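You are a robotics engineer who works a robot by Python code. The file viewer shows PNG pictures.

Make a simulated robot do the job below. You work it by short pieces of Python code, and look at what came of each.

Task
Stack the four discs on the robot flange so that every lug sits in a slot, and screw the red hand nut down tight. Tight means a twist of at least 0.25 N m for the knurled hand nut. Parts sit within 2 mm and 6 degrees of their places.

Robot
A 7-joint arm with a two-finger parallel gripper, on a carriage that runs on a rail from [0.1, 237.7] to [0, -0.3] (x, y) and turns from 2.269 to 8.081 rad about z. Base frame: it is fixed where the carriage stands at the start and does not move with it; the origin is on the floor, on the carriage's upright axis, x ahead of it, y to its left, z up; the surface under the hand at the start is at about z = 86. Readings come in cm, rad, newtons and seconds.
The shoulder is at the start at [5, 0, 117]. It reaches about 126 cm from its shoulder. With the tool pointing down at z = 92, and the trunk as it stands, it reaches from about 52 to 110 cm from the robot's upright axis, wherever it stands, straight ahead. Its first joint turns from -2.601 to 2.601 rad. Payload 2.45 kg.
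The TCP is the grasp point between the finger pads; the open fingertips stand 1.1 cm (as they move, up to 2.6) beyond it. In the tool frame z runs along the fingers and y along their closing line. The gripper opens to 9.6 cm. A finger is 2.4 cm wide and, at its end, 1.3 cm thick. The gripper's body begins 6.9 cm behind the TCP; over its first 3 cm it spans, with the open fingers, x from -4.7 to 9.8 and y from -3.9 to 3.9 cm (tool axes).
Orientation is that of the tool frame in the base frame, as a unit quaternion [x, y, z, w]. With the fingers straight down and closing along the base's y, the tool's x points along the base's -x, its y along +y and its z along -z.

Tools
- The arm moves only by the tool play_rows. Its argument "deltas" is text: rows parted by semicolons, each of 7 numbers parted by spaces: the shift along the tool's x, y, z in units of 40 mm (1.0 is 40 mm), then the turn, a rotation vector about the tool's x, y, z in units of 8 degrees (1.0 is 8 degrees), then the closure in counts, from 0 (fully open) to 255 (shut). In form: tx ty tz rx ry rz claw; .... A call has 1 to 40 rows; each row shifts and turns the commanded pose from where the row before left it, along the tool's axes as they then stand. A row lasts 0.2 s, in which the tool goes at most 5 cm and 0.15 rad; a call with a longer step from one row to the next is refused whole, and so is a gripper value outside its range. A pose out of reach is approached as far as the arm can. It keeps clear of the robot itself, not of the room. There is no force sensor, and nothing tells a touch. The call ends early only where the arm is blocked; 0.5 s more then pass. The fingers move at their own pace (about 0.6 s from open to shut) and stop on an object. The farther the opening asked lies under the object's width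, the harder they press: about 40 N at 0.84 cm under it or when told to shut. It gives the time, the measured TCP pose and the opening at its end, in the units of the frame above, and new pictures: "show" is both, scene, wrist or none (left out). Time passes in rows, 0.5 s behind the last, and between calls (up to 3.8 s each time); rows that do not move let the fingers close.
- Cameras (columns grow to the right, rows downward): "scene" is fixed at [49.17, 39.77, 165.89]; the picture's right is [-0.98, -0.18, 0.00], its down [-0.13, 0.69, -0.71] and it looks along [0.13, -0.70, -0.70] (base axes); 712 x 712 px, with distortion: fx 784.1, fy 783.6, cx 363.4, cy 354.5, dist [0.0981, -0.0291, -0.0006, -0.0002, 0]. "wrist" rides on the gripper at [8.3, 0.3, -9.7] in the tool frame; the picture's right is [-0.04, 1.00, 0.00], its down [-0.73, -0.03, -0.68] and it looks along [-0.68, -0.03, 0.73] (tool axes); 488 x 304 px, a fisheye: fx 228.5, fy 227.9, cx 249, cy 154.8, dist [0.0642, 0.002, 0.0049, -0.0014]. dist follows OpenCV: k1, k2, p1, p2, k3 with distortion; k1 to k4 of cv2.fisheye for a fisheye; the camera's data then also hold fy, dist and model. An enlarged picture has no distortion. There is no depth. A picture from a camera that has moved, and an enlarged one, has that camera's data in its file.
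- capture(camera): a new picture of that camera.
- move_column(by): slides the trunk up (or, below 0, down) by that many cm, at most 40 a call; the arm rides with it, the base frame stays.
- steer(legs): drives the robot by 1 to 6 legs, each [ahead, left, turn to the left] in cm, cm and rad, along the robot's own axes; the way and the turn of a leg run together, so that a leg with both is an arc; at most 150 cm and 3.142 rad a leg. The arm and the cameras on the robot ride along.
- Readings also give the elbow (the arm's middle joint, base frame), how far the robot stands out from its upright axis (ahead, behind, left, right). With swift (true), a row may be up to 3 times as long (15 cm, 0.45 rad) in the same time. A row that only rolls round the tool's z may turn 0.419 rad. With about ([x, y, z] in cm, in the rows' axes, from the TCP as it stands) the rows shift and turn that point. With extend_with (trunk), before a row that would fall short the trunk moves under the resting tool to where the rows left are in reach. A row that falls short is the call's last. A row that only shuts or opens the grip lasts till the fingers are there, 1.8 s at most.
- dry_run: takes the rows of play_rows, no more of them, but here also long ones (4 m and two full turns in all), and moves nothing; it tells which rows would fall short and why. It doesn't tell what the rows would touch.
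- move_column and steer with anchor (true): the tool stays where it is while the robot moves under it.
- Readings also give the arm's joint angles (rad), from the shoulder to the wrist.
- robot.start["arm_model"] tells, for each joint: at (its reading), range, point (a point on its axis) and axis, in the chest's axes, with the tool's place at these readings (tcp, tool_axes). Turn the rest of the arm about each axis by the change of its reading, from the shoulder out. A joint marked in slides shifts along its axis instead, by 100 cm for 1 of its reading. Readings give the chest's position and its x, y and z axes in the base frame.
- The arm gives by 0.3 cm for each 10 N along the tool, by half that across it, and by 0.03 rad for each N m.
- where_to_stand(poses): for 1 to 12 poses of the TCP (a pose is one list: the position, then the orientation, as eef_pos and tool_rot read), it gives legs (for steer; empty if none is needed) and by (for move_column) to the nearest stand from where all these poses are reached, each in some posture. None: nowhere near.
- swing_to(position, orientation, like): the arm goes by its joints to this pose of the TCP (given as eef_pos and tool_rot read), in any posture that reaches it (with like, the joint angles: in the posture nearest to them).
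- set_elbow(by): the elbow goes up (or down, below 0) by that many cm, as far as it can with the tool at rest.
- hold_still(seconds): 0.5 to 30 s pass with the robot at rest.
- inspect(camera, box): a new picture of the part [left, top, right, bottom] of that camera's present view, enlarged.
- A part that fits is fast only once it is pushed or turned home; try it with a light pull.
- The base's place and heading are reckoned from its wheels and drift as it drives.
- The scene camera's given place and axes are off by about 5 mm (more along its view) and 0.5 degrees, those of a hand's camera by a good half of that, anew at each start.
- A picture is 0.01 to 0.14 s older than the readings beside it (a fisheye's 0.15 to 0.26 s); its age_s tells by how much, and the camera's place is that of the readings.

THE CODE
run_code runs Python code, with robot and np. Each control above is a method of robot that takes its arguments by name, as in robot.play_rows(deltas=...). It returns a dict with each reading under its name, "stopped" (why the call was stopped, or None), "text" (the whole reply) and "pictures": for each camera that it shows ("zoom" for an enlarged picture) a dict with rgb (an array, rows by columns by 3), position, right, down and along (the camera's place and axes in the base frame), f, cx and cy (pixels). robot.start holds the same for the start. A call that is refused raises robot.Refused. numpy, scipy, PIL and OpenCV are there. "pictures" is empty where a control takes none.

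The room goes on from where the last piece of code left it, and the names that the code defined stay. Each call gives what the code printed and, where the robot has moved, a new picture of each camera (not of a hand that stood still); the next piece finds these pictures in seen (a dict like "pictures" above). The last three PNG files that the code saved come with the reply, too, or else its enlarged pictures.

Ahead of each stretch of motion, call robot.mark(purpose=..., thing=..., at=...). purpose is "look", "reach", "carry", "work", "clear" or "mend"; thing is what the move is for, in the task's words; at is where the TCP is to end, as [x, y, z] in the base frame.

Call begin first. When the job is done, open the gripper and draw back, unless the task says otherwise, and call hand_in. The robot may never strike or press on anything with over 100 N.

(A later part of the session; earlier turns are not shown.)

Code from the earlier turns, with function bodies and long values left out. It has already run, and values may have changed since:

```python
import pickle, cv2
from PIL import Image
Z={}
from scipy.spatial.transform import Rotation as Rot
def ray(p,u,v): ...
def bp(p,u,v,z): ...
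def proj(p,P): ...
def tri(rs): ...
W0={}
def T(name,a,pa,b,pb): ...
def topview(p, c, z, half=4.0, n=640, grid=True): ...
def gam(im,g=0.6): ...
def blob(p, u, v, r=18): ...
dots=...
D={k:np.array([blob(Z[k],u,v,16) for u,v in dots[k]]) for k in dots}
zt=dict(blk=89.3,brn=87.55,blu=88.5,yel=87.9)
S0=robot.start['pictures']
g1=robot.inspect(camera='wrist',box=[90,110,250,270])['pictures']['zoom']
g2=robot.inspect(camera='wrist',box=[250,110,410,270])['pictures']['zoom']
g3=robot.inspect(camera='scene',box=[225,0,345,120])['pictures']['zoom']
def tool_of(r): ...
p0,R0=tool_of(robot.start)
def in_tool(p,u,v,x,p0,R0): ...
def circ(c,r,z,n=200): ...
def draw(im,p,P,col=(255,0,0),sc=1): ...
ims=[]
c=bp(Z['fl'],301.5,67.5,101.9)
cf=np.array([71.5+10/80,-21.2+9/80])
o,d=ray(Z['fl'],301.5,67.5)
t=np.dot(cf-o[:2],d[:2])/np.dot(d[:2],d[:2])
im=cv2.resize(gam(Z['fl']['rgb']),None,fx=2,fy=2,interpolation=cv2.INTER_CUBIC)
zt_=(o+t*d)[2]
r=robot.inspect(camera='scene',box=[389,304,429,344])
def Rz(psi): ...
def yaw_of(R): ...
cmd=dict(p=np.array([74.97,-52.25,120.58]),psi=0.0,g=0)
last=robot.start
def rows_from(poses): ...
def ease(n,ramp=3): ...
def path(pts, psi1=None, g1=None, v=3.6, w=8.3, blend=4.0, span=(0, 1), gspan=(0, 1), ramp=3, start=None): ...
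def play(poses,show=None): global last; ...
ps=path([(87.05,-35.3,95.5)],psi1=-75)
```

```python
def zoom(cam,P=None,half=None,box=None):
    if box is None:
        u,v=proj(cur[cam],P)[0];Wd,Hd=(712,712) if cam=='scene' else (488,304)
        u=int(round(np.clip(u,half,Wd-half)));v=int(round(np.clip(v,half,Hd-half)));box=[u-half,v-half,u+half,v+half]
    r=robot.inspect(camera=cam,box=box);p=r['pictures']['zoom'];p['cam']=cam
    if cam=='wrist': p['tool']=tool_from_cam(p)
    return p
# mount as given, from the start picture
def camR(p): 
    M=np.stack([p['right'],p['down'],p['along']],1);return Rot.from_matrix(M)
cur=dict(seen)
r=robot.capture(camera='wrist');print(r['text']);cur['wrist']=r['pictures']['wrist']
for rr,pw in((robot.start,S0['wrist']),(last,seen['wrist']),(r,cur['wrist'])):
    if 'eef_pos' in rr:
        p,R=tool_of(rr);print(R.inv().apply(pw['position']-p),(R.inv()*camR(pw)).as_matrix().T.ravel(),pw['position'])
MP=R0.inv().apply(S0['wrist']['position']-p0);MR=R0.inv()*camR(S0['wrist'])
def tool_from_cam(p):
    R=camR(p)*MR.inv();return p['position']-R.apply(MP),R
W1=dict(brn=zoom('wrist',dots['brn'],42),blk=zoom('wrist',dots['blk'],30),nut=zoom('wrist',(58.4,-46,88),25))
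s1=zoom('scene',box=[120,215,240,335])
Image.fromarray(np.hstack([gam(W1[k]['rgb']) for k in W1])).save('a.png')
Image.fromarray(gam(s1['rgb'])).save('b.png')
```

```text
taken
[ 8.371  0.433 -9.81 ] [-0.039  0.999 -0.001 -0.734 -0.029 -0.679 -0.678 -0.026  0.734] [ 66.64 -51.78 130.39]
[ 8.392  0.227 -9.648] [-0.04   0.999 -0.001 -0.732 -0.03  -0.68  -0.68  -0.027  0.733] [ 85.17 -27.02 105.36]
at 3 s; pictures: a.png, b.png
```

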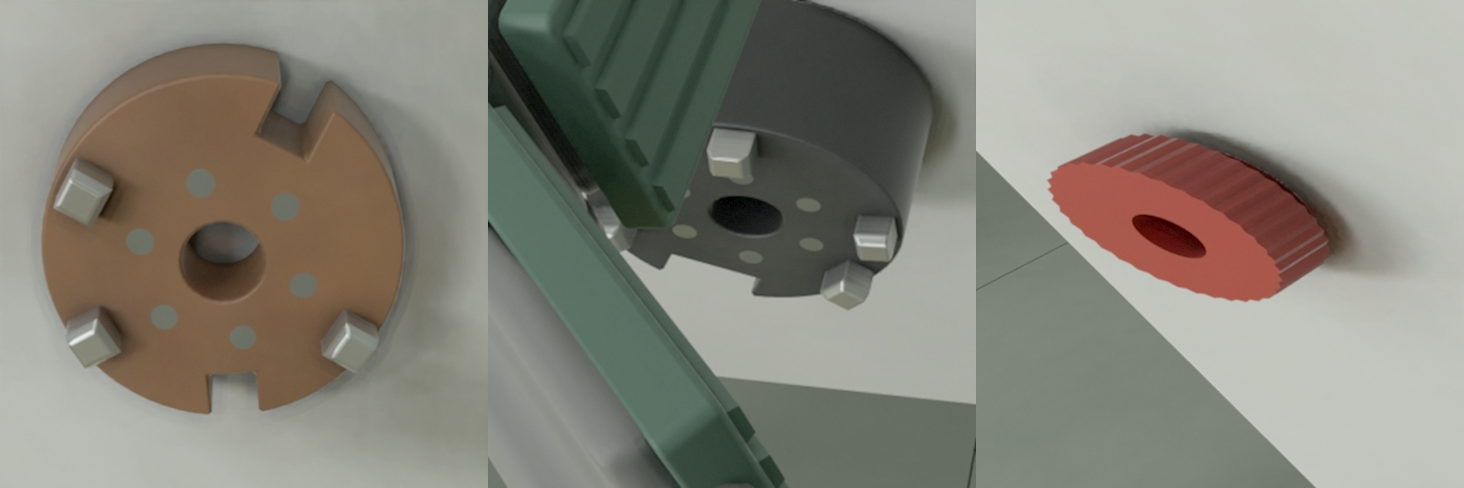

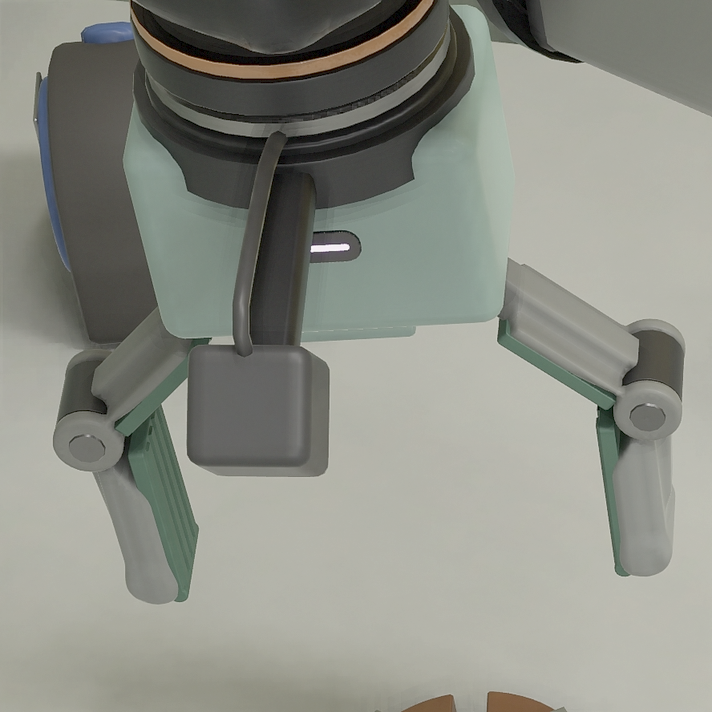

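```python
from scipy.optimize import least_squares
MP=np.array([8.33,0.3,-9.71])
ST=[]   # stations: mean tool pose
def add_station(r,pw,pc,psi):
    p,R=tool_of(r);p2,R2=tool_from_cam(pw)
    ST.append(((p+p2+np.array(pc))/3,Rot.concatenate([R,R2,Rz(psi)]).mean()));return len(ST)-1
add_station(robot.start,S0['wrist'],[74.92,-52.29,120.57],0)
add_station(last,cur['wrist'],cmd['p']+[0,0,0.03],-75)
OBS=[] # (pic, station or None, kind, name, idx, uv, sigma px)
X0=dict(sc=np.zeros(6),wr=np.zeros(6),rd=np.array([1.353]),cap=np.array([1.3,6.0,-3.65]),
 brn=np.r_[dots['brn'],-3.0],blu=np.r_[dots['blu'],21.05],blk=np.r_[80.2,-53.5,89.3,31.2],yel=np.r_[dots['yel'],33.3],
 stud=np.array([71.6,-21.1,102.05]),nut=np.array([58.4,-45.6,88.0]))
def station(X,i):
    d=X.get('st%d'%i,np.zeros(6));return ST[i][0]+d[:3],Rot.from_rotvec(np.radians(d[3:]))*ST[i][1]
def fix(p,st,X):
    q=dict(p)
    if p.get('cam')=='wrist':
        tp,tR=station(X,st);q['position']=tp+tR.apply(MP+X['wr'][:3]);R=tR*Rot.from_rotvec(np.radians(X['wr'][3:]))*MR
    else:
        q['position']=p['position']+X['sc'][:3];R=Rot.from_rotvec(np.radians(X['sc'][3:]))*camR(p)
    q['right'],q['down'],q['along']=R.as_matrix().T;return q
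def point(X,kind,name,idx,st):
    if kind=='dot':
        c=X[name];a=np.radians(c[3]+60*idx);return c[:3]+X['rd'][0]*np.array([np.cos(a),np.sin(a),0])
    if kind=='pt': return X[name][:3]
    if kind=='hdot':
        c=X[name];a=np.radians(60*idx);tp,tR=station(X,st)
        Rr=Rot.from_rotvec(np.radians([c[4],c[5],0]))*Rot.from_euler('z',c[3],degrees=True)
        return tp+(tR*Rot.from_quat([0,1,0,0])).apply(c[:3]+Rr.apply(X['rd'][0]*np.array([np.cos(a),np.sin(a),0])))
    if kind=='tool':
        tp,tR=station(X,st);return tp+tR.apply(X[name]*np.array(idx))
EXTRA=[]
def solve(verbose=True):
    global X0
    for i in range(len(ST)): X0.setdefault('st%d'%i,np.zeros(6))
    keys=list(X0);n=np.cumsum([0]+[len(X0[k]) for k in keys]);x0=np.concatenate([X0[k] for k in keys])
    un=lambda x:{k:x[n[i]:n[i+1]] for i,k in enumerate(keys)}
    def ores(X):
        cache={};r=[]
        for p,st,kind,name,idx,uv,sg in OBS:
            if id(p) not in cache: cache[id(p)]=fix(p,st,X)
            r.append((proj(cache[id(p)],point(X,kind,name,idx,st))[0]-uv)/sg)
        return np.array(r)
    def res(x):
        X=un(x);r=[ores(X).ravel(),X['sc']/[.4,.5,.5,.4,.4,.4],X['wr']/[.25,.25,.25,.25,.25,.25],(x-x0)/30]
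        r+=[X['st%d'%i]/[.06,.06,.06,.1,.1,.1] for i in range(len(ST))]
        r+=[np.atleast_1d(f(X)) for f in EXTRA]
        return np.concatenate(r)
    s=least_squares(res,x0,method='lm');X0=un(s.x);sd=un(np.sqrt(np.diag(np.linalg.inv(s.jac.T@s.jac))))
    if verbose:
        for k in keys: print(k,X0[k],'+-',sd[k])
        e=ores(X0);print('rms',e.std(),[(OBS[i][2:5],OBS[i][1],e[i].round(1)) for i in np.where(np.abs(e).max(1)>2.2)[0]])
def add_dots(p,st,name,uvs,r=16,sg=0.7,kind='dot'):
    q=fix(p,st,X0);pr=np.array([proj(q,point(X0,kind,name,i,st))[0] for i in range(6)])
    U=np.array([blob(p,u,v,r) for u,v in uvs]);best=None
    for j in range(6):
        off=U[0]-pr[j];dd=np.linalg.norm(U[:,None]-(pr+off)[None],axis=2);sc=dd.min(1).sum()+0.02*np.linalg.norm(off)
        if best is None or sc<best[0]:best=(sc,dd.argmin(1),off)
    print(name,best)
    for u,i in zip(U,best[1]):OBS.append((p,st,kind,name,int(i),u,sg))
for k in W0: W0[k]['cam']='wrist'
g1['cam']=g2['cam']='wrist'
for k in ['brn','blu','yel']: add_dots(Z[k],None,k,D[k],sg=0.5)
add_dots(Z['blk'],None,'blk',[(363,280),(401,300),(390,331),(303,324),(314,292)],r=13,sg=0.5)
add_dots(W0['blk'],0,'blk',[(216,230),(279,225),(315,280),(289,338),(228,342),(191,290)],r=15)
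add_dots(W0['brn'],0,'brn',[(261,222),(301,250),(285,302),(230,327),(191,301),(205,248)],r=15)
add_dots(W1['brn'],1,'brn',[(200,183),(285,206),(303,285),(243,337),(164,317),(140,241)],r=20)
add_dots(W1['blk'],1,'blk',[(320,205),(323,244),(262,257),(196,231)],r=16,sg=1.2)
OBS+=[(g1,0,'tool','cap',(1,-1,1),np.array([129,211.]),1.5),(g2,0,'tool','cap',(1,1,1),np.array([364,190.]),1.5),
 (s1,1,'tool','cap',(1,1,1),np.array([85,445.]),1.5),(s1,1,'tool','cap',(1,-1,1),np.array([648,416.]),1.5),
 (g3,0,'tool','cap',(1,1,1),np.array([386,395.]),2),(g3,0,'tool','cap',(1,-1,1),np.array([525,139.]),2),
 (Z['fl'],None,'pt','stud',0,np.array([301.5,67.3]),0.8),(W0['fl'],0,'pt','stud',0,np.array([326,264.5]),1.5),
 (Z['nut'],None,'pt','nut',0,np.array([355,338.5]),1),(W1['nut'],1,'pt','nut',0,np.array([192.5,236]),2)]
TH=dict(brn=1.35,blu=2.6,blk=3.0,yel=1.6)
X0['tab']=np.array([86.2])
EXTRA=[lambda X:np.array([X[k][2]-TH[k]-X['tab'][0] for k in TH])/0.06]
solve()
```

```text
brn (np.float64(0.311347612479685), array([5, 4, 3, 2, 1, 0]), array([ 0.017, -0.075]))
blu (np.float64(1.746275983058225), array([5, 4, 3, 2, 1, 0]), array([-0.143, -0.221]))
yel (np.float64(0.6038990506567331), array([4, 3, 2, 1, 0, 5]), array([-0.109, -0.052]))
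blk (np.float64(4.762676552117643), array([4, 3, 2, 0, 5]), array([-1.28 ,  0.183]))
blk (np.float64(10.071485541203915), array([3, 2, 1, 0, 5, 4]), array([ -3.382, -14.711]))
brn (np.float64(1.0465471413144), array([3, 2, 1, 0, 5, 4]), array([  0.757, -15.313]))
brn (np.float64(15.379451475440186), array([2, 1, 0, 5, 4, 3]), array([-17.2  ,  10.067]))
blk (np.float64(10.287394930471562), array([0, 5, 4, 3]), array([ -2.71 , -12.974]))
sc [ 0.062 -0.322 -0.276  0.104 -0.019 -0.213] +- [0.239 0.301 0.287 0.102 0.101 0.117]
wr [ 0.266  0.017 -0.069  0.071 -0.194  0.194] +- [0.11  0.035 0.228 0.107 0.112 0.117]
rd [1.35] +- [0.004]
cap [ 1.355  6.118 -3.712] +- [0.096 0.026 0.232]
brn [ 86.85  -35.454  87.38   -3.265] +- [0.068 0.092 0.262 0.181]
blu [77.359 -4.41  88.595 20.813] +- [0.104 0.162 0.271 0.21 ]
blk [ 79.906 -53.668  88.962  32.1  ] +- [0.079 0.075 0.264 0.226]
yel [61.735  0.222 87.596 33.087] +- [0.126 0.185 0.271 0.2  ]
stud [ 71.457 -21.301 101.808] +- [0.091 0.126 0.243]
nut [ 58.093 -45.429  87.794] +- [0.117 0.102 0.264]
tab [85.996] +- [0.265]
st0 [ 0.006 -0.015  0.015 -0.028 -0.01  -0.04 ] +- [0.055 0.058 0.055 0.088 0.087 0.073]
st1 [-0.007  0.02  -0.011 -0.027 -0.001  0.036] +- [0.054 0.057 0.056 0.088 0.087 0.074]
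rms 0.21822396954342307 []
at 3 s; pictures: none, as the robot has not moved
```

```python
def tool_plane(p,st,u,v,ax,val):
    q=fix(p,st,X0);tp,tR=station(X0,st);o,d=ray(q,u,v);o=tR.inv().apply(o-tp);d=tR.inv().apply(d)
    return o+d*(val-o[ax])/d[ax]
a=zoom('wrist',box=[135,115,185,165]);b=zoom('wrist',box=[318,110,368,160])
c=zoom('scene',box=[128,285,168,325]);d=zoom('scene',box=[210,280,250,320])
Image.fromarray(np.hstack([gam(a['rgb']),gam(b['rgb'])])).save('a.png')
Image.fromarray(np.hstack([gam(c['rgb']),gam(d['rgb'])])).save('b.png')
for p,st,u,v,y in [(g1,0,277,57,-1),(g1,0,305,131,-1),(g2,0,209,43,1),(g2,0,190,120,1),(s1,1,187,600,1),(s1,1,199,526,1),(s1,1,616,575,-1),(g3,0,411,372,-1),(g3,0,518,380,-1)]:
    print(tool_plane(p,st,u,v,1,4.79*y),tool_plane(p,st,u,v,0,1.15),tool_plane(p,st,u,v,0,-1.15))
TIPS=(a,b,c,d)
```

```text
[ 1.33  -4.79   0.758] [ 1.15  -4.916  1.018] [-1.15  -6.533  4.354]
[-1.06  -4.79   0.825] [ 1.15  -3.621 -1.601] [-1.15  -4.838  0.925]
[1.34  4.79  0.741] [1.15  4.907 1.017] [-1.15   6.325  4.351]
[-0.945  4.79   0.684] [ 1.15   3.808 -1.613] [-1.15   4.886  0.909]
[1.451 4.79  0.857] [1.15  4.873 1.122] [-1.15   5.504  3.152]
[-1.098  4.79   0.867] [ 1.15   4.191 -1.057] [-1.15   4.804  0.911]
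[ 1.094 -4.79   1.153] [ 1.15  -4.799  1.104] [-1.15  -4.443  3.133]
[-1.14  -4.79   1.002] [ 1.15   3.368 -2.895] [-1.15  -4.825  1.018]
[ 1.267 -4.79   0.981] [ 1.15  -5.248  1.199] [ -1.15  -14.241   5.493]
at 3 s; pictures: a.png, b.png
```

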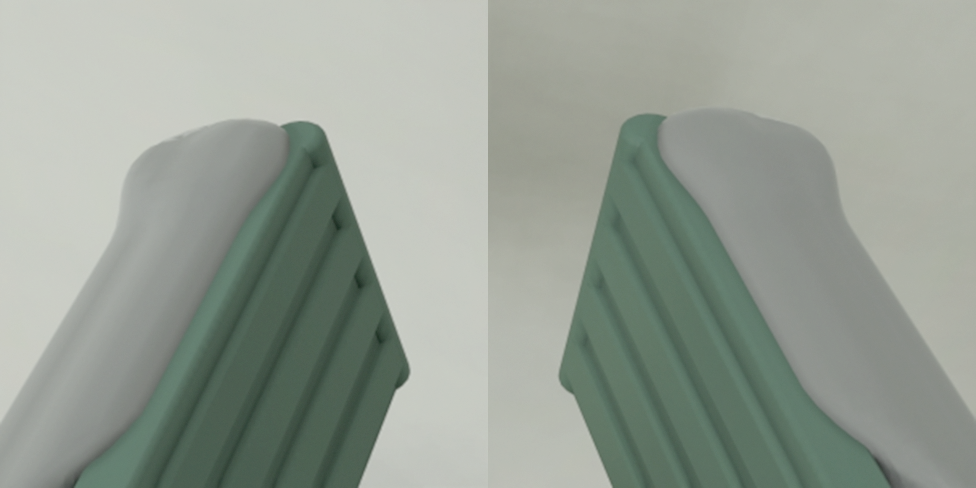

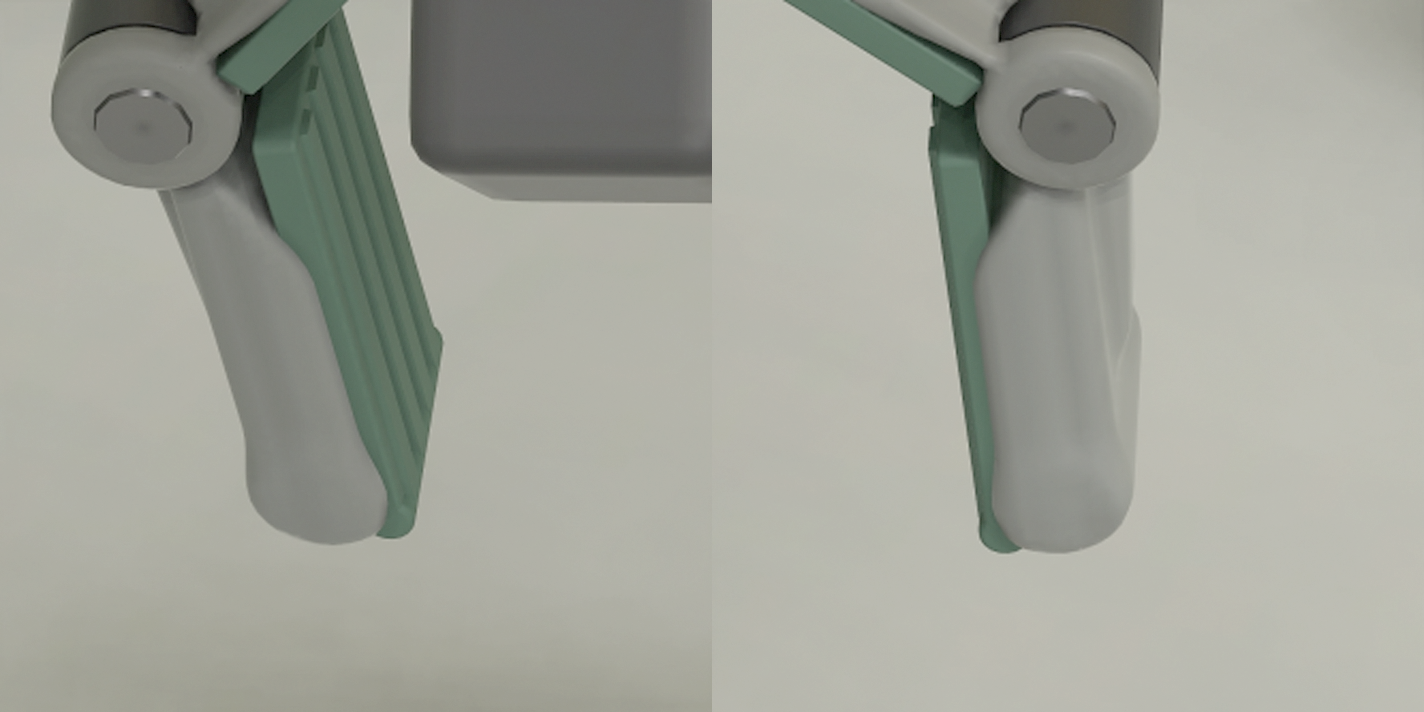

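```python
EXTRA.append(lambda X:(X['cap'][2]+3.64)/0.08)
solve(False);print({k:X0[k] for k in ['brn','tab','stud','wr']})
print(station(X0,1)[0]-cmd['p'])
tg=np.r_[X0['brn'][:2]-[0,0.04],88.8]
robot.mark(purpose='reach',thing='brown disc',at=list(tg))
ps=path([np.r_[tg[:2],92],tg],g1=40,v=2.2,ramp=2)
ps+=[(tg,cmd['psi'],40),(tg,cmd['psi'],255)]
play(ps);
```

```text
{'brn': array([ 86.849, -35.451,  87.313,  -3.266]), 'tab': array([85.928]), 'stud': array([ 71.455, -21.297, 101.745]), 'wr': array([ 0.27 ,  0.017, -0.007,  0.07 , -0.19 ,  0.195])}
[-0.005  0.095  0.129]
t 5.5 n 7 stop None pos [ 86.97 -35.35  88.78] err [ 0.121  0.141 -0.02 ] roterr [-0.112  0.23   0.114] grip 5.77 q [0.407, 1.497, 0.216, 0.216, -0.003, -1.497, 0.899]
at 5 s; pictures: scene, wrist
```

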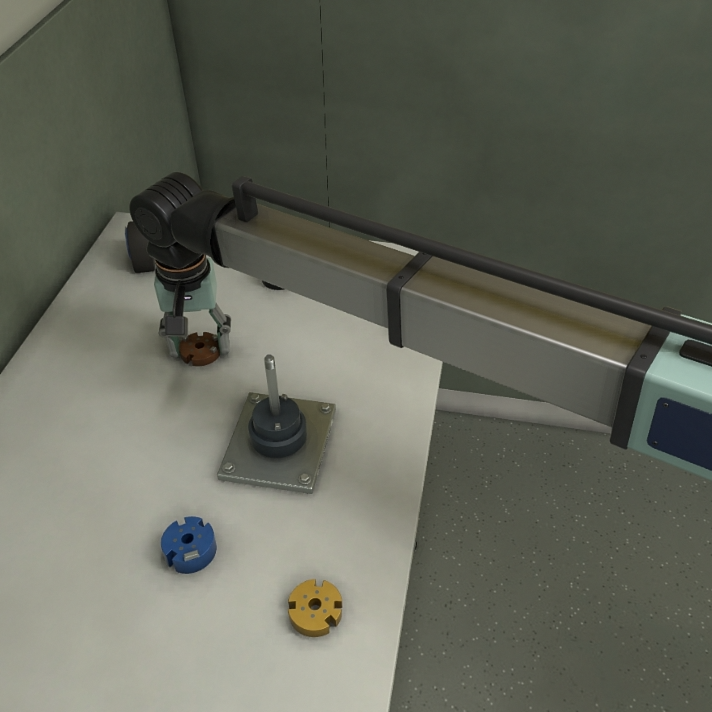

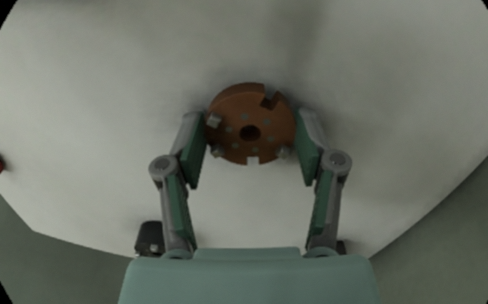

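```python
cur=dict(seen)
st=add_station(last,cur['wrist'],cmd['p']+[0,0.05,0.05],cmd['psi'])
wz=zoom('wrist',box=[185,65,320,200]);sz=zoom('scene',box=[150,300,250,400])
im=np.zeros((712,1200,3),np.uint8);im[:488,:488]=gam(wz['rgb']);im[:,488:]=gam(sz['rgb'])
Image.fromarray(im).save('a.png')
X0['st%d'%st]=np.zeros(6)
for p,s in((wz,st),(sz,None)):
    print(np.array([proj(fix(p,s,X0),point(X0,'dot','brn',i,s))[0] for i in range(6)]))
```

```text
[[302.908 271.321]
 [288.862 212.783]
 [214.27  194.705]
 [161.141 238.94 ]
 [182.526 294.336]
 [250.02  308.915]]
[[284.75  309.797]
 [293.659 355.007]
 [357.099 366.232]
 [410.811 331.925]
 [400.986 287.088]
 [338.36  276.182]]
at 5 s; pictures: a.png
```

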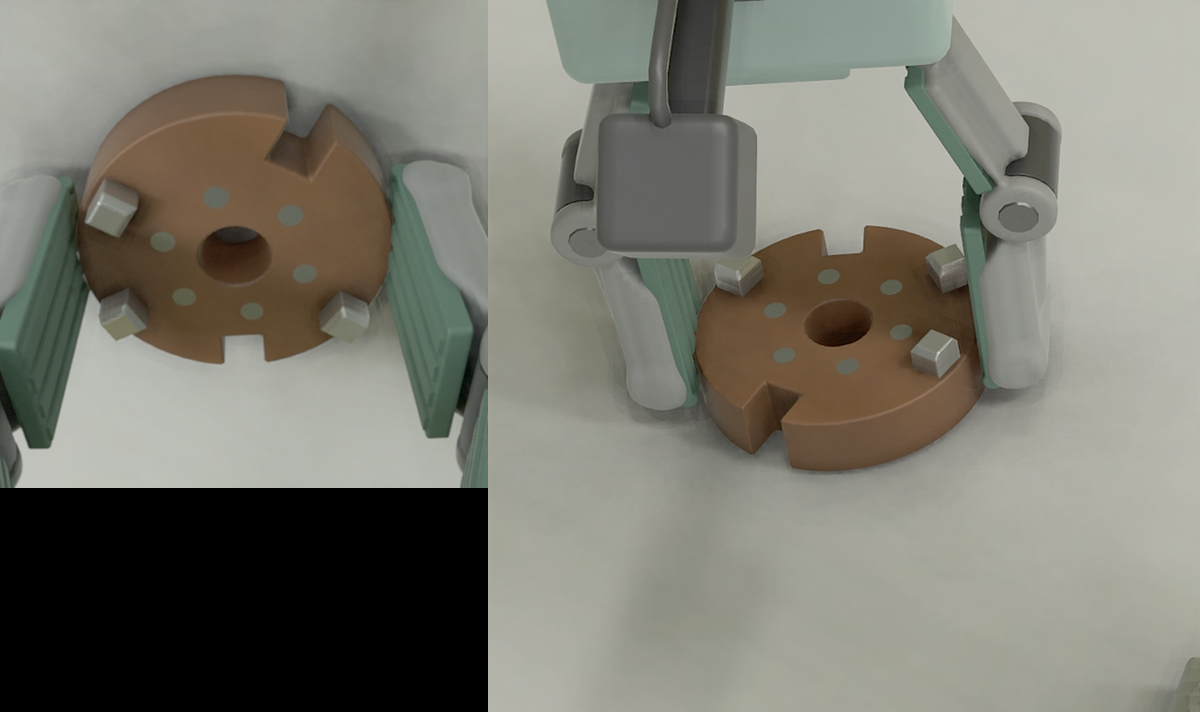

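```python
def auto_dots(p,st,name,kind,r=16,sg=0.7,idx=range(6),off=(0,0)):
    q=fix(p,st,X0);out=[]
    for i in idx:
        pr=proj(q,point(X0,kind,name,i,st))[0]+off
        u=blob(p,*pr,r);u=blob(p,*u,r);out.append(u-pr);OBS.append((p,st,kind,name,int(i),u,sg))
    print(name,np.round(out,1).tolist())
X0['hbrn']=np.array([0,0,-1.5,-3.27+75,0,0])
add_dots(wz,st,'hbrn',[(304,273),(290,215),(216,197),(163,241),(184,296),(251,311)],r=19,kind='hdot')
add_dots(sz,st,'hbrn',[(287,311),(296,355),(359,366),(413,332),(403,287),(340,276)],r=16,kind='hdot',sg=0.5)
X0['cap2']=np.array([1.35,4.2,-2.5])
wc=zoom('wrist',box=[140,110,360,200])
Image.fromarray(gam(wc['rgb'])).save('a.png');print(wc['rgb'].shape)
OBS+=[(sz,st,'tool','cap2',(1,-1,1),np.array([530,217.]),1.5)]
EXTRA.append(lambda X:(X['cap2'][0]-X['cap'][0])/0.02)
EXTRA.append(lambda X:(X['cap'][1]-X['cap2'][1]-(9.58-5.77)/2)/0.08)
solve()
```

```text
hbrn (np.float64(9.394465899225574), array([0, 1, 2, 3, 4, 5]), array([0.901, 3.259]))
hbrn (np.float64(4.393144369386074), array([0, 1, 2, 3, 4, 5]), array([ 2.688, -0.898]))
(488, 488, 3)
sc [ 0.046 -0.336 -0.382  0.088 -0.042 -0.204] +- [0.235 0.281 0.222 0.1   0.097 0.116]
wr [ 0.24   0.02  -0.001  0.092 -0.193  0.189] +- [0.107 0.034 0.08  0.106 0.107 0.116]
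rd [1.348] +- [0.004]
cap [ 1.336  6.113 -3.65 ] +- [0.093 0.024 0.076]
brn [ 86.864 -35.456  87.339  -3.261] +- [0.053 0.087 0.109 0.181]
blu [77.361 -4.408 88.568 20.819] +- [0.093 0.15  0.129 0.209]
blk [ 79.924 -53.66   88.924  32.107] +- [0.067 0.074 0.109 0.226]
yel [61.747  0.221 87.569 33.091] +- [0.111 0.172 0.128 0.199]
stud [ 71.47  -21.31  101.748] +- [0.08  0.118 0.105]
nut [ 58.119 -45.427  87.749] +- [0.1   0.101 0.121]
tab [85.963] +- [0.115]
st0 [-0.001 -0.008  0.017 -0.011 -0.024 -0.037] +- [0.055 0.057 0.055 0.087 0.086 0.071]
st1 [ 0.002  0.038 -0.    -0.04  -0.011  0.029] +- [0.043 0.048 0.048 0.087 0.085 0.072]
st2 [-0.002 -0.025 -0.011  0.018  0.042  0.012] +- [0.045 0.051 0.052 0.099 0.099 0.096]
hbrn [ 0.227  0.025 -1.677 71.421  0.806 -0.747] +- [0.096 0.016 0.1   0.227 0.367 0.341]
cap2 [ 1.336  4.171 -2.314] +- [0.095 0.035 0.093]
rms 0.793328302920371 [(('hdot', 'hbrn', 2), 2, array([ 2.3, -1.3])), (('hdot', 'hbrn', 3), 2, array([-2.9,  4.7])), (('hdot', 'hbrn', 4), 2, array([ 1.3, -2.3])), (('hdot', 'hbrn', 2), 2, array([-1.4,  2.3])), (('hdot', 'hbrn', 3), 2, array([ 3.8, -1.9]))]
at 5 s; pictures: a.png
```

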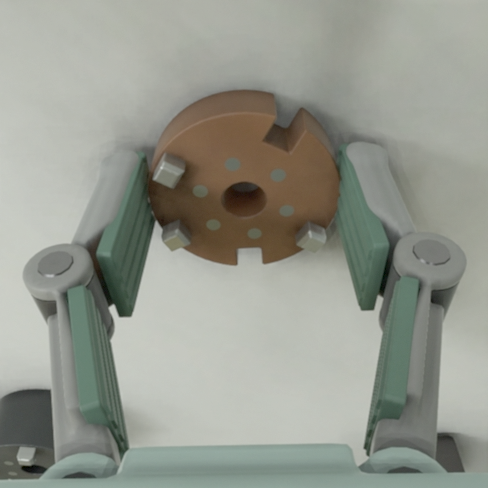

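```python
from scipy.ndimage import map_coordinates, gaussian_filter
def edge_circle(q,C,r,uv0=None,normal=None,rng=0.4,iters=3,arc=None):
    # refine the picture place of a horizontal circle (centre C, radius r) from its edge; returns centre uv, scale, rms
    im=np.log(gaussian_filter(q['rgb'].astype(float),(1,1,0))+8)
    t=np.radians(np.linspace(*(arc if arc else (0,354)),60))
    ring=proj(q,C+r*np.stack([np.cos(t),np.sin(t),0*t],1));c0=proj(q,C)[0];V=ring-c0
    T_=np.gradient(ring,axis=0);N=np.stack([T_[:,1],-T_[:,0]],1);N/=np.linalg.norm(N,axis=1)[:,None];N*=np.sign((N*V).sum(1))[:,None]
    c=c0.copy() if uv0 is None else np.array(uv0,float);s=1.0;L=rng*np.linalg.norm(V,axis=1).min()
    for it in range(iters):
        k=np.arange(-L,L+.01,0.25);P=(c+s*V)[:,None]+k[None,:,None]*N[:,None]
        pr=np.stack([map_coordinates(im[...,j],[P[...,1],P[...,0]],order=3,mode='nearest') for j in range(3)],-1)
        g=np.linalg.norm(np.gradient(pr,axis=1),axis=2);e=k[g.argmax(1)]
        A=np.c_[N,(N*V).sum(1)];w=np.ones(len(e))
        for _ in range(6):
            x=np.linalg.lstsq(A*w[:,None],e*w,rcond=None)[0];rs=e-A@x;w=1/np.sqrt(1+(rs/0.5)**2)**2
        c=c+x[:2];s+=x[2];L=max(2.5,L*0.6)
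    return c,s,np.median(np.abs(rs))
def refit_dots(sel=None):
    for i,(p,st_,kind,name,idx,uv,sg) in enumerate(OBS):
        if kind in('dot','hdot') and (sel is None or i>=sel):
            c,s,e=edge_circle(fix(p,st_,X0),point(X0,kind,name,idx,st_),0.22,uv,rng=0.6)
            if np.linalg.norm(c-uv)>0.7 or e>0.35: print(name,st_,idx,c-uv,round(s,2),round(e,2))
            OBS[i]=(p,st_,kind,name,idx,c,sg)
refit_dots()
OBS+=[(wc,st,'tool','cap2',(1,-1,1),np.array([54.5,263.5]),1.2),(wc,st,'tool','cap2',(1,1,1),np.array([432,251.]),1.2)]
EXTRA.append(lambda X:X['hbrn'][4:6]/1.0)
solve()
```

```text
hbrn 2 3 [-4.146  5.228] 1.04 0.0
hbrn 2 3 [ 2.609 -2.434] 1.02 0.03
sc [ 0.097 -0.368 -0.355  0.111 -0.041 -0.226] +- [0.231 0.276 0.221 0.098 0.096 0.111]
wr [ 0.249  0.019  0.002  0.061 -0.21   0.217] +- [0.106 0.03  0.08  0.102 0.107 0.111]
rd [1.35] +- [0.004]
cap [ 1.342  6.111 -3.649] +- [0.091 0.024 0.076]
brn [ 86.882 -35.468  87.339  -3.286] +- [0.052 0.086 0.108 0.177]
blu [77.402 -4.434 88.554 20.801] +- [0.091 0.148 0.128 0.206]
blk [ 79.935 -53.669  88.918  32.053] +- [0.065 0.074 0.108 0.222]
yel [61.785  0.2   87.552 33.067] +- [0.109 0.169 0.128 0.196]
stud [ 71.494 -21.32  101.756] +- [0.079 0.116 0.104]
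nut [ 58.135 -45.43   87.741] +- [0.099 0.098 0.119]
tab [85.953] +- [0.114]
st0 [ 0.01  -0.017  0.016 -0.034 -0.012 -0.041] +- [0.055 0.057 0.055 0.087 0.086 0.071]
st1 [ 0.017  0.023  0.005 -0.022 -0.01   0.041] +- [0.043 0.048 0.048 0.087 0.084 0.072]
st2 [-0.029 -0.001 -0.016 -0.004  0.004 -0.006] +- [0.045 0.051 0.052 0.098 0.097 0.095]
hbrn [ 0.116  0.015 -1.51  71.757  0.105  0.145] +- [0.095 0.013 0.096 0.219 0.336 0.314]
cap2 [ 1.341  4.146 -2.379] +- [0.093 0.022 0.083]
rms 0.20458896450628117 []
at 5 s; pictures: none, as the robot has not moved
```

```python
def rot2(v,psi): 
    a=np.radians(psi);return np.array([np.cos(a)*v[0]-np.sin(a)*v[1],np.sin(a)*v[0]+np.cos(a)*v[1]])
psi=180.2-X0['hbrn'][3]
xy=X0['stud'][:2]-rot2(X0['hbrn'],psi)-[0.03,0.07]
ps=path([cmd['p']+[0,0,8],np.r_[xy+[5,-4.5],107.5],np.r_[xy,105.6]],psi1=psi,span=(0.08,1),blend=6)
print(len(ps),psi,xy,robot.dry_run(deltas=rows_from(ps))['text'])
robot.mark(purpose='carry',thing='brown disc',at=[xy[0],xy[1],95.0])
play(ps);cur=dict(seen)
```

```text
26 108.44323363275667 [ 71.516 -21.495] every row is in reach
t 11.2 n 26 stop None pos [ 71.4  -21.52 105.66] err [-0.116 -0.025  0.06 ] roterr [-0.    -0.     0.108] grip 5.77 q [0.312, 1.717, 0.122, 0.122, 0.0, -1.717, -2.206]
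at 11 s; pictures: scene, wrist
```

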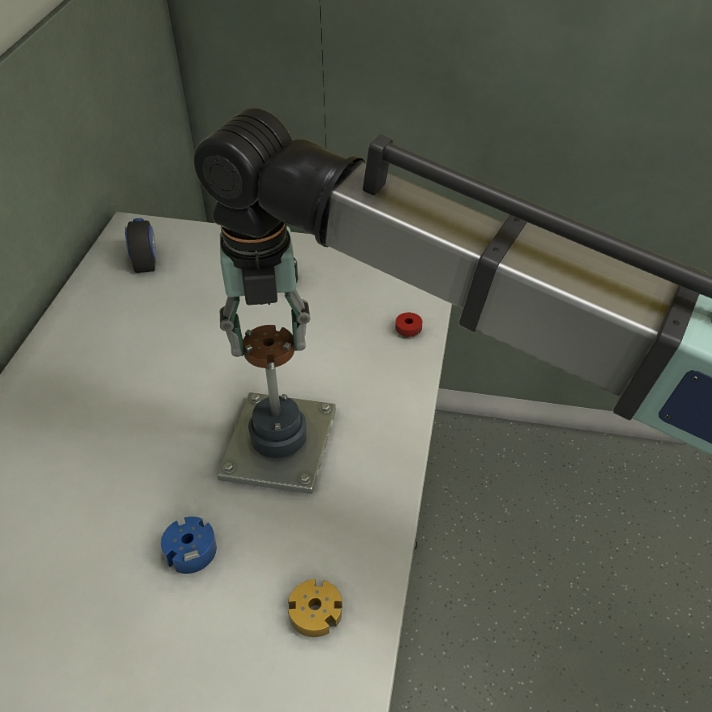

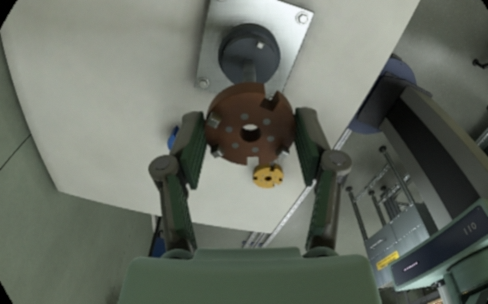

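```python
st=add_station(last,cur['wrist'],cmd['p']+[0,0.05,0.05],cmd['psi']);X0['st%d'%st]=np.zeros(6)
wz=zoom('wrist',box=[185,65,320,200]);wf=zoom('wrist',box=[205,10,295,100]);wy=zoom('wrist',box=[244,152,292,200]);sz=zoom('scene',box=[215,300,335,420])
Image.fromarray(np.hstack([gam(wz['rgb']),gam(wf['rgb']),gam(wy['rgb'])])).save('a.png')
Image.fromarray(gam(sz['rgb'])).save('b.png')
for p,s,n,k in((wz,st,'hbrn','hdot'),(sz,st,'hbrn','hdot'),(wy,st,'yel','dot')):
    print(np.array([proj(fix(p,s,X0),point(X0,k,n,i,s))[0] for i in range(6)]).round(1).tolist())
```

```text
[[304.2, 273.3], [290.1, 215.1], [215.6, 197.2], [162.5, 241.4], [183.9, 296.5], [251.4, 310.9]]
[[223.1, 260.4], [203.5, 219.0], [140.1, 213.9], [95.4, 250.0], [114.1, 292.0], [178.5, 297.3]]
[[256.4, 631.0], [293.0, 652.5], [349.5, 645.6], [371.4, 616.7], [335.1, 594.1], [276.5, 601.5]]
at 11 s; pictures: a.png, b.png
```

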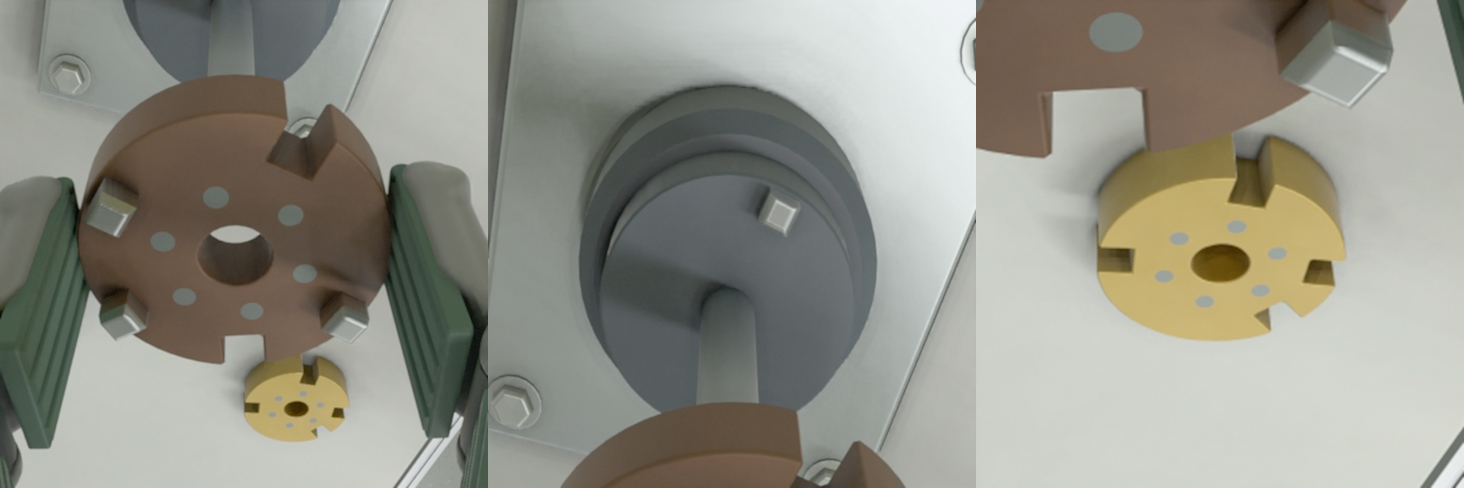

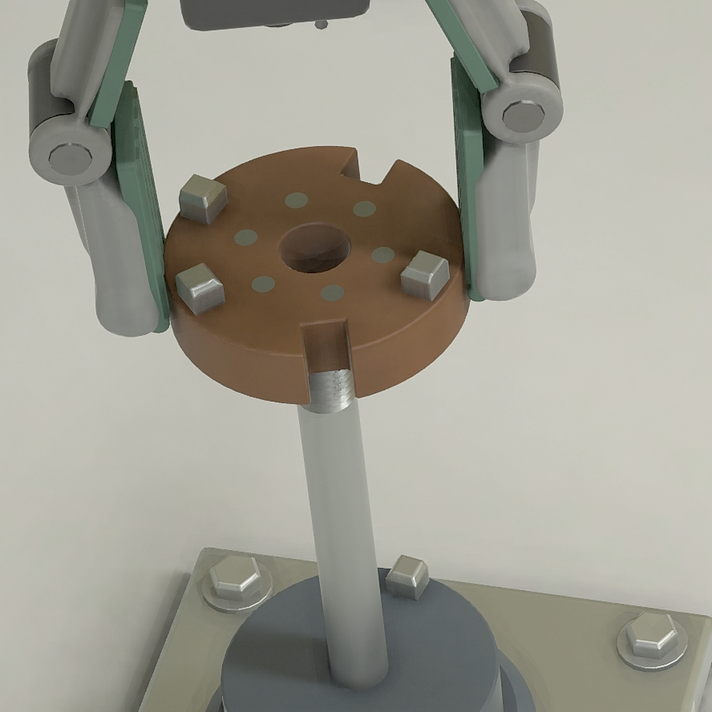

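```python
ST.pop();cur=dict(seen)
st=add_station(last,cur['wrist'],cmd['p']+[0,0.05,0.05],cmd['psi']);X0['st%d'%st]=np.zeros(6)
print(ST[st][0],tool_from_cam(cur['wrist'])[0],cmd['p'])
def auto_dots(p,st,name,kind,sg=0.7,idx=range(6)):
    q=fix(p,st if p['cam']=='wrist' else None,X0);idx=list(idx)
    Cs=[point(X0,kind,name,i,st) for i in idx];pr=proj(q,np.array(Cs))
    # coarse: common shift that best matches dot-to-surround contrast
    im=np.log(gaussian_filter(q['rgb'].astype(float),(1,1,0))+8);ch=im-im.mean(2,keepdims=True)*0.5
    t=np.linspace(0,2*np.pi,12,endpoint=False);E=np.stack([np.cos(t),np.sin(t),0*t],1)
    I=np.array([proj(q,C+0.14*E) for C in Cs]);O=np.array([proj(q,C+0.30*E) for C in Cs])
    rad=np.linalg.norm(O-pr[:,None],axis=2).max();L=int(2.2*rad);best=(-1,0)
    smp=lambda P:ch[np.clip(np.round(P[...,1]).astype(int),0,im.shape[0]-1),np.clip(np.round(P[...,0]).astype(int),0,im.shape[1]-1)]
    for du in range(-L,L+1):
        for dv in range(-L,L+1):
            d=(smp(I+[du,dv])-smp(O+[du,dv])).reshape(-1,3);m=d.mean(0);sc=np.linalg.norm(m)-0.5*d.std(0).mean()
            if sc>best[0]:best=(sc,np.array([du,dv]))
    out=[]
    for i,C,u in zip(idx,Cs,pr):
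        c,s,e=edge_circle(q,C,0.22,u+best[1],rng=0.6);ok=e<0.4 and 0.9<s<1.15
        out.append((i,(c-u).round(1).tolist(),round(s,2),round(e,2),ok))
        if ok: OBS.append((p,st,kind,name,int(i),c,sg))
    print(name,best[1],[(o[0],o[1],'ok' if o[4] else (o[2],o[3])) for o in out])
auto_dots(wz,st,'hbrn','hdot');auto_dots(sz,st,'hbrn','hdot',0.5);auto_dots(wy,st,'yel','dot')
X0['fl']=np.r_[X0['stud'][:2],91.9]
EXTRA.append(lambda X:(X['fl'][:2]-X['stud'][:2])/0.005)
ims=[]
for p,s in((wf,st),(Z['fl'],None),(W0['fl'],0)):
    q=fix(p,s,X0);im=gam(topview(q,X0['fl'],X0['fl'][2],half=3.5,n=560)).copy()
    cv2.circle(im,(280,280),int(2.87*80),(255,0,0),1);cv2.circle(im,(280,280),int(.6*80),(255,0,0),1);ims.append(im)
Image.fromarray(np.hstack(ims)).save('a.png')
solve()
```

```text
[ 71.454 -21.422 105.631] [ 71.448 -21.302 105.582] [ 71.516 -21.495 105.6  ]
hbrn [0 0] [(0, [0.1, -0.1], 'ok'), (1, [0.1, -0.0], 'ok'), (2, [-0.1, -0.2], 'ok'), (3, [-0.1, -0.1], 'ok'), (4, [-0.0, -0.1], 'ok'), (5, [0.1, -0.1], 'ok')]
hbrn [ 1 -2] [(0, [0.4, -1.4], 'ok'), (1, [0.7, -1.3], 'ok'), (2, [0.8, -1.4], 'ok'), (3, [0.6, -1.7], 'ok'), (4, [0.3, -1.8], 'ok'), (5, [0.2, -1.7], 'ok')]
yel [ 8 -1] [(0, [8.3, -1.3], 'ok'), (1, [8.4, -1.4], 'ok'), (2, [8.3, -1.6], 'ok'), (3, [8.2, -1.6], 'ok'), (4, [8.1, -1.3], 'ok'), (5, [8.0, -1.3], 'ok')]
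sc [ 0.148 -0.321 -0.357  0.074  0.022 -0.213] +- [0.169 0.181 0.2   0.089 0.075 0.096]
wr [ 0.234  0.059  0.002  0.204 -0.193  0.316] +- [0.052 0.024 0.08  0.076 0.092 0.098]
rd [1.35] +- [0.003]
cap [ 1.329  6.113 -3.649] +- [0.05  0.021 0.076]
brn [ 86.883 -35.499  87.305  -3.276] +- [0.042 0.052 0.104 0.169]
blu [77.383 -4.438 88.535 20.833] +- [0.067 0.08  0.124 0.197]
blk [ 79.932 -53.699  88.913  32.067] +- [0.052 0.06  0.104 0.216]
yel [61.763  0.185 87.531 33.118] +- [0.073 0.085 0.119 0.172]
stud [ 71.501 -21.342 101.733] +- [0.048 0.065 0.101]
nut [ 58.121 -45.448  87.769] +- [0.069 0.074 0.11 ]
tab [85.934] +- [0.11]
st0 [0.018 0.015 0.037 0.    0.023 0.032] +- [0.052 0.054 0.051 0.083 0.081 0.065]
st1 [ 0.031  0.01  -0.021 -0.032 -0.028  0.115] +- [0.038 0.047 0.044 0.084 0.083 0.064]
st2 [-0.044  0.001 -0.026 -0.005  0.016  0.004] +- [0.04  0.051 0.051 0.097 0.095 0.092]
hbrn [ 0.117  0.014 -1.501 71.743  0.126  0.102] +- [0.043 0.012 0.089 0.147 0.205 0.21 ]
cap2 [ 1.33   4.144 -2.379] +- [0.052 0.021 0.083]
st3 [-0.009 -0.021  0.015  0.046 -0.079 -0.161] +- [0.045 0.055 0.049 0.091 0.09  0.08 ]
fl [ 71.501 -21.342  91.9  ] +- [ 0.048  0.065 30.   ]
rms 0.21181626665241052 []
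at 11 s; pictures: a.png
```

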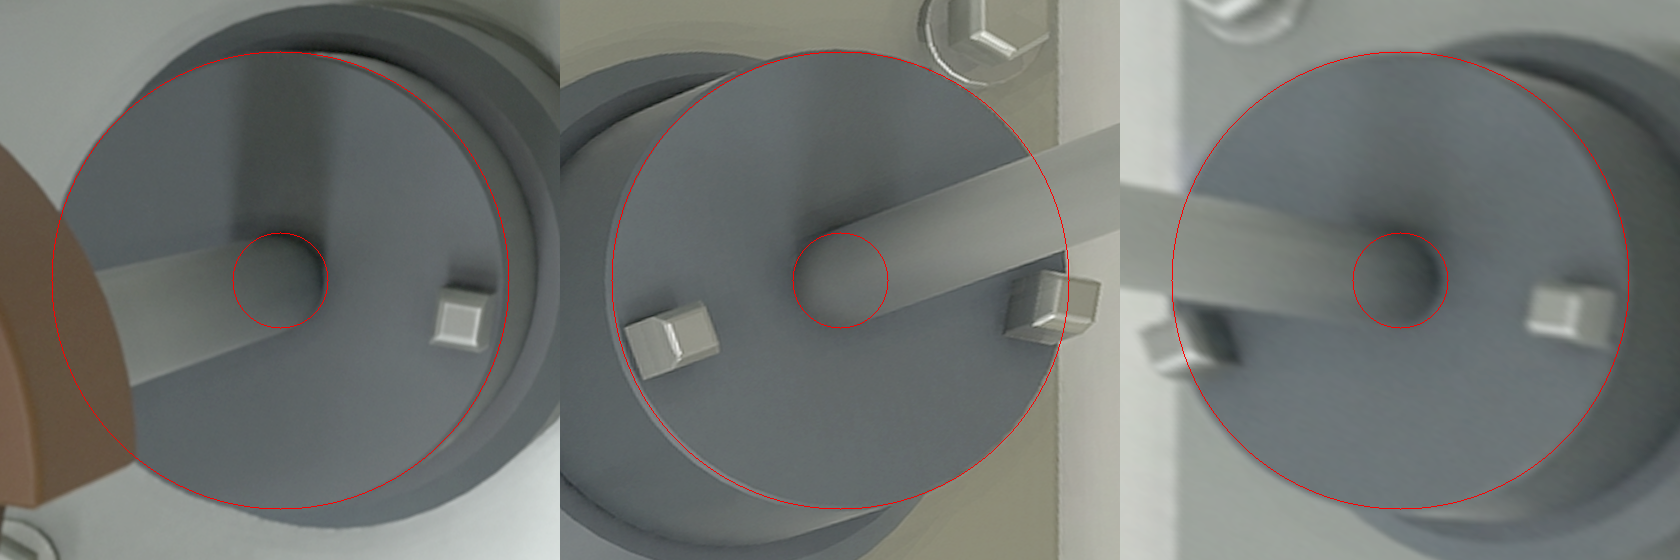

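```python
def held(name,st):
    P=np.array([point(X0,'hdot',name,i,st) for i in range(6)]);c=P.mean(0);d=P[0]-P[3]
    return c,np.degrees(np.arctan2(d[1],d[0]))
c,a=held('hbrn',st);print('disc',c,a%360,'stud',X0['stud'],'delta',X0['stud'][:2]-c[:2],'tool-cmd',station(X0,st)[0]-cmd['p'])
def box_lug(c,z,ang,r0,r1,w):
    a=np.radians(ang);e=np.array([np.cos(a),np.sin(a),0]);f=np.array([-np.sin(a),np.cos(a),0]);C=np.r_[c[:2],z]
    return np.array([C+e*r+f*s*w/2 for r,s in ((r0,-1),(r1,-1),(r1,1),(r0,1),(r0,-1))])
ims=[]
for p,s,ang in((wf,st,-100),(Z['fl'],None,110),(Z['fl'],None,-100),(W0['fl'],0,-100)):
    q=fix(p,s,X0);u,v=proj(q,box_lug(X0['stud'],92.15,ang,2.1,2.72,.72)[:4].mean(0))[0].round().astype(int);h=40 if p is not W0['fl'] else 20
    sc=400//(2*h);im=cv2.resize(gam(q['rgb']),None,fx=sc,fy=sc,interpolation=cv2.INTER_CUBIC)
    draw(im,q,box_lug(X0['stud'],91.87,ang,2.1,2.72,.72),sc=sc);draw(im,q,box_lug(X0['stud'],92.52,ang,2.2,2.62,.52),(0,255,0),sc=sc)
    ims.append(im[(v-h)*sc:(v+h)*sc,(u-h)*sc:(u+h)*sc])
Image.fromarray(np.hstack(ims)).save('a.png')
```

```text
disc [ 71.398 -21.336 104.145] 180.0541327934531 stud [ 71.501 -21.342 101.733] delta [ 0.103 -0.006] tool-cmd [-0.07   0.052  0.046]
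at 11 s; pictures: a.png
```

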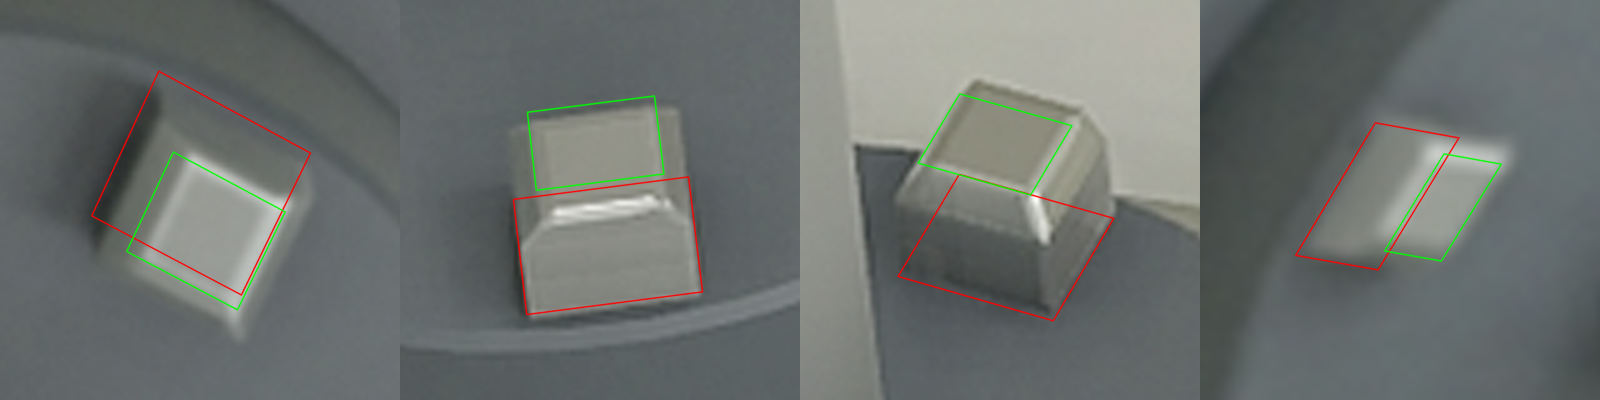

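```python
xy=cmd['p'][:2]+[0.10,-0.005];psi=cmd['psi']-0.15
ps=[(np.r_[xy,105.2],psi,255),(np.r_[xy,104.6],psi,255),(np.r_[xy,103.9],psi,255)]
ps+=path([np.r_[xy,95.7]],start=ps[-1],v=1.8,ramp=2)
play(ps);
```

```text
t 13.7 n 10 stop None pos [ 71.58 -21.45  95.77] err [-0.036  0.05   0.07 ] roterr [-0.    -0.     0.258] grip 5.77 q [0.312, 1.576, 0.12, 0.12, 0.0, -1.576, -2.206]
at 14 s; pictures: scene, wrist
```

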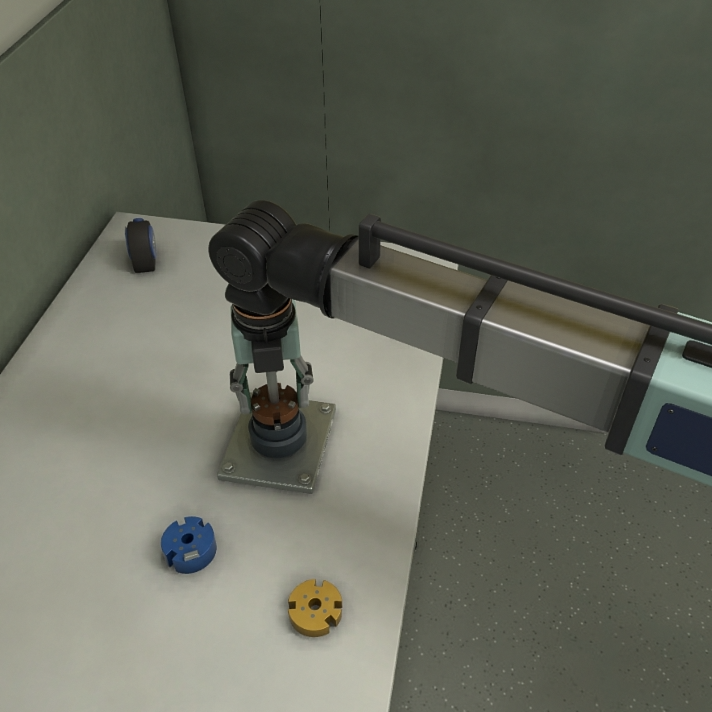

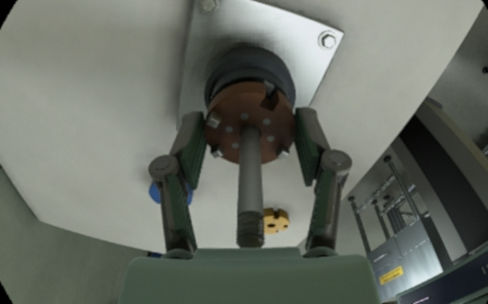

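```python
cur=dict(seen)
st=add_station(last,cur['wrist'],cmd['p']+[-0.03,0.05,0.05],cmd['psi']);X0['st%d'%st]=np.zeros(6)
wz=zoom('wrist',box=[185,65,320,200]);wt=zoom('wrist',box=[205,180,295,270]);sz=zoom('scene',box=[235,365,320,450])
im=np.zeros((976,1200,3),np.uint8);im[:488,:488]=gam(wz['rgb']);im[488:,:488]=gam(wt['rgb']);im[:712,488:]=gam(sz['rgb'])
Image.fromarray(im).save('a.png')
auto_dots(wz,st,'hbrn','hdot');auto_dots(sz,st,'hbrn','hdot',0.5,idx=[0,1,2,4,5])
solve(False);c,a=held('hbrn',st);print('disc',c,a%360,'stud',X0['stud'],'delta',X0['stud'][:2]-c[:2],'tool-cmd',station(X0,st)[0]-cmd['p'])
```

```text
hbrn [-1  0] [(0, [-0.0, -0.2], 'ok'), (1, [0.0, 0.1], 'ok'), (2, [0.1, 0.2], 'ok'), (3, [0.0, 0.0], 'ok'), (4, [-0.1, -0.1], 'ok'), (5, [-5.6, -3.1], (np.float64(1.03), np.float64(0.83)))]
hbrn [-3 -5] [(0, [-0.5, -5.2], 'ok'), (1, [-0.6, -5.1], 'ok'), (2, [-8.3, -2.7], (np.float64(0.89), np.float64(0.68))), (4, [-0.5, -4.9], 'ok'), (5, [-0.5, -5.1], 'ok')]
disc [ 71.502 -21.366  94.246] 180.18454772025098 stud [ 71.491 -21.32  101.725] delta [-0.011  0.046] tool-cmd [-0.07   0.044  0.052]
at 14 s; pictures: a.png
```

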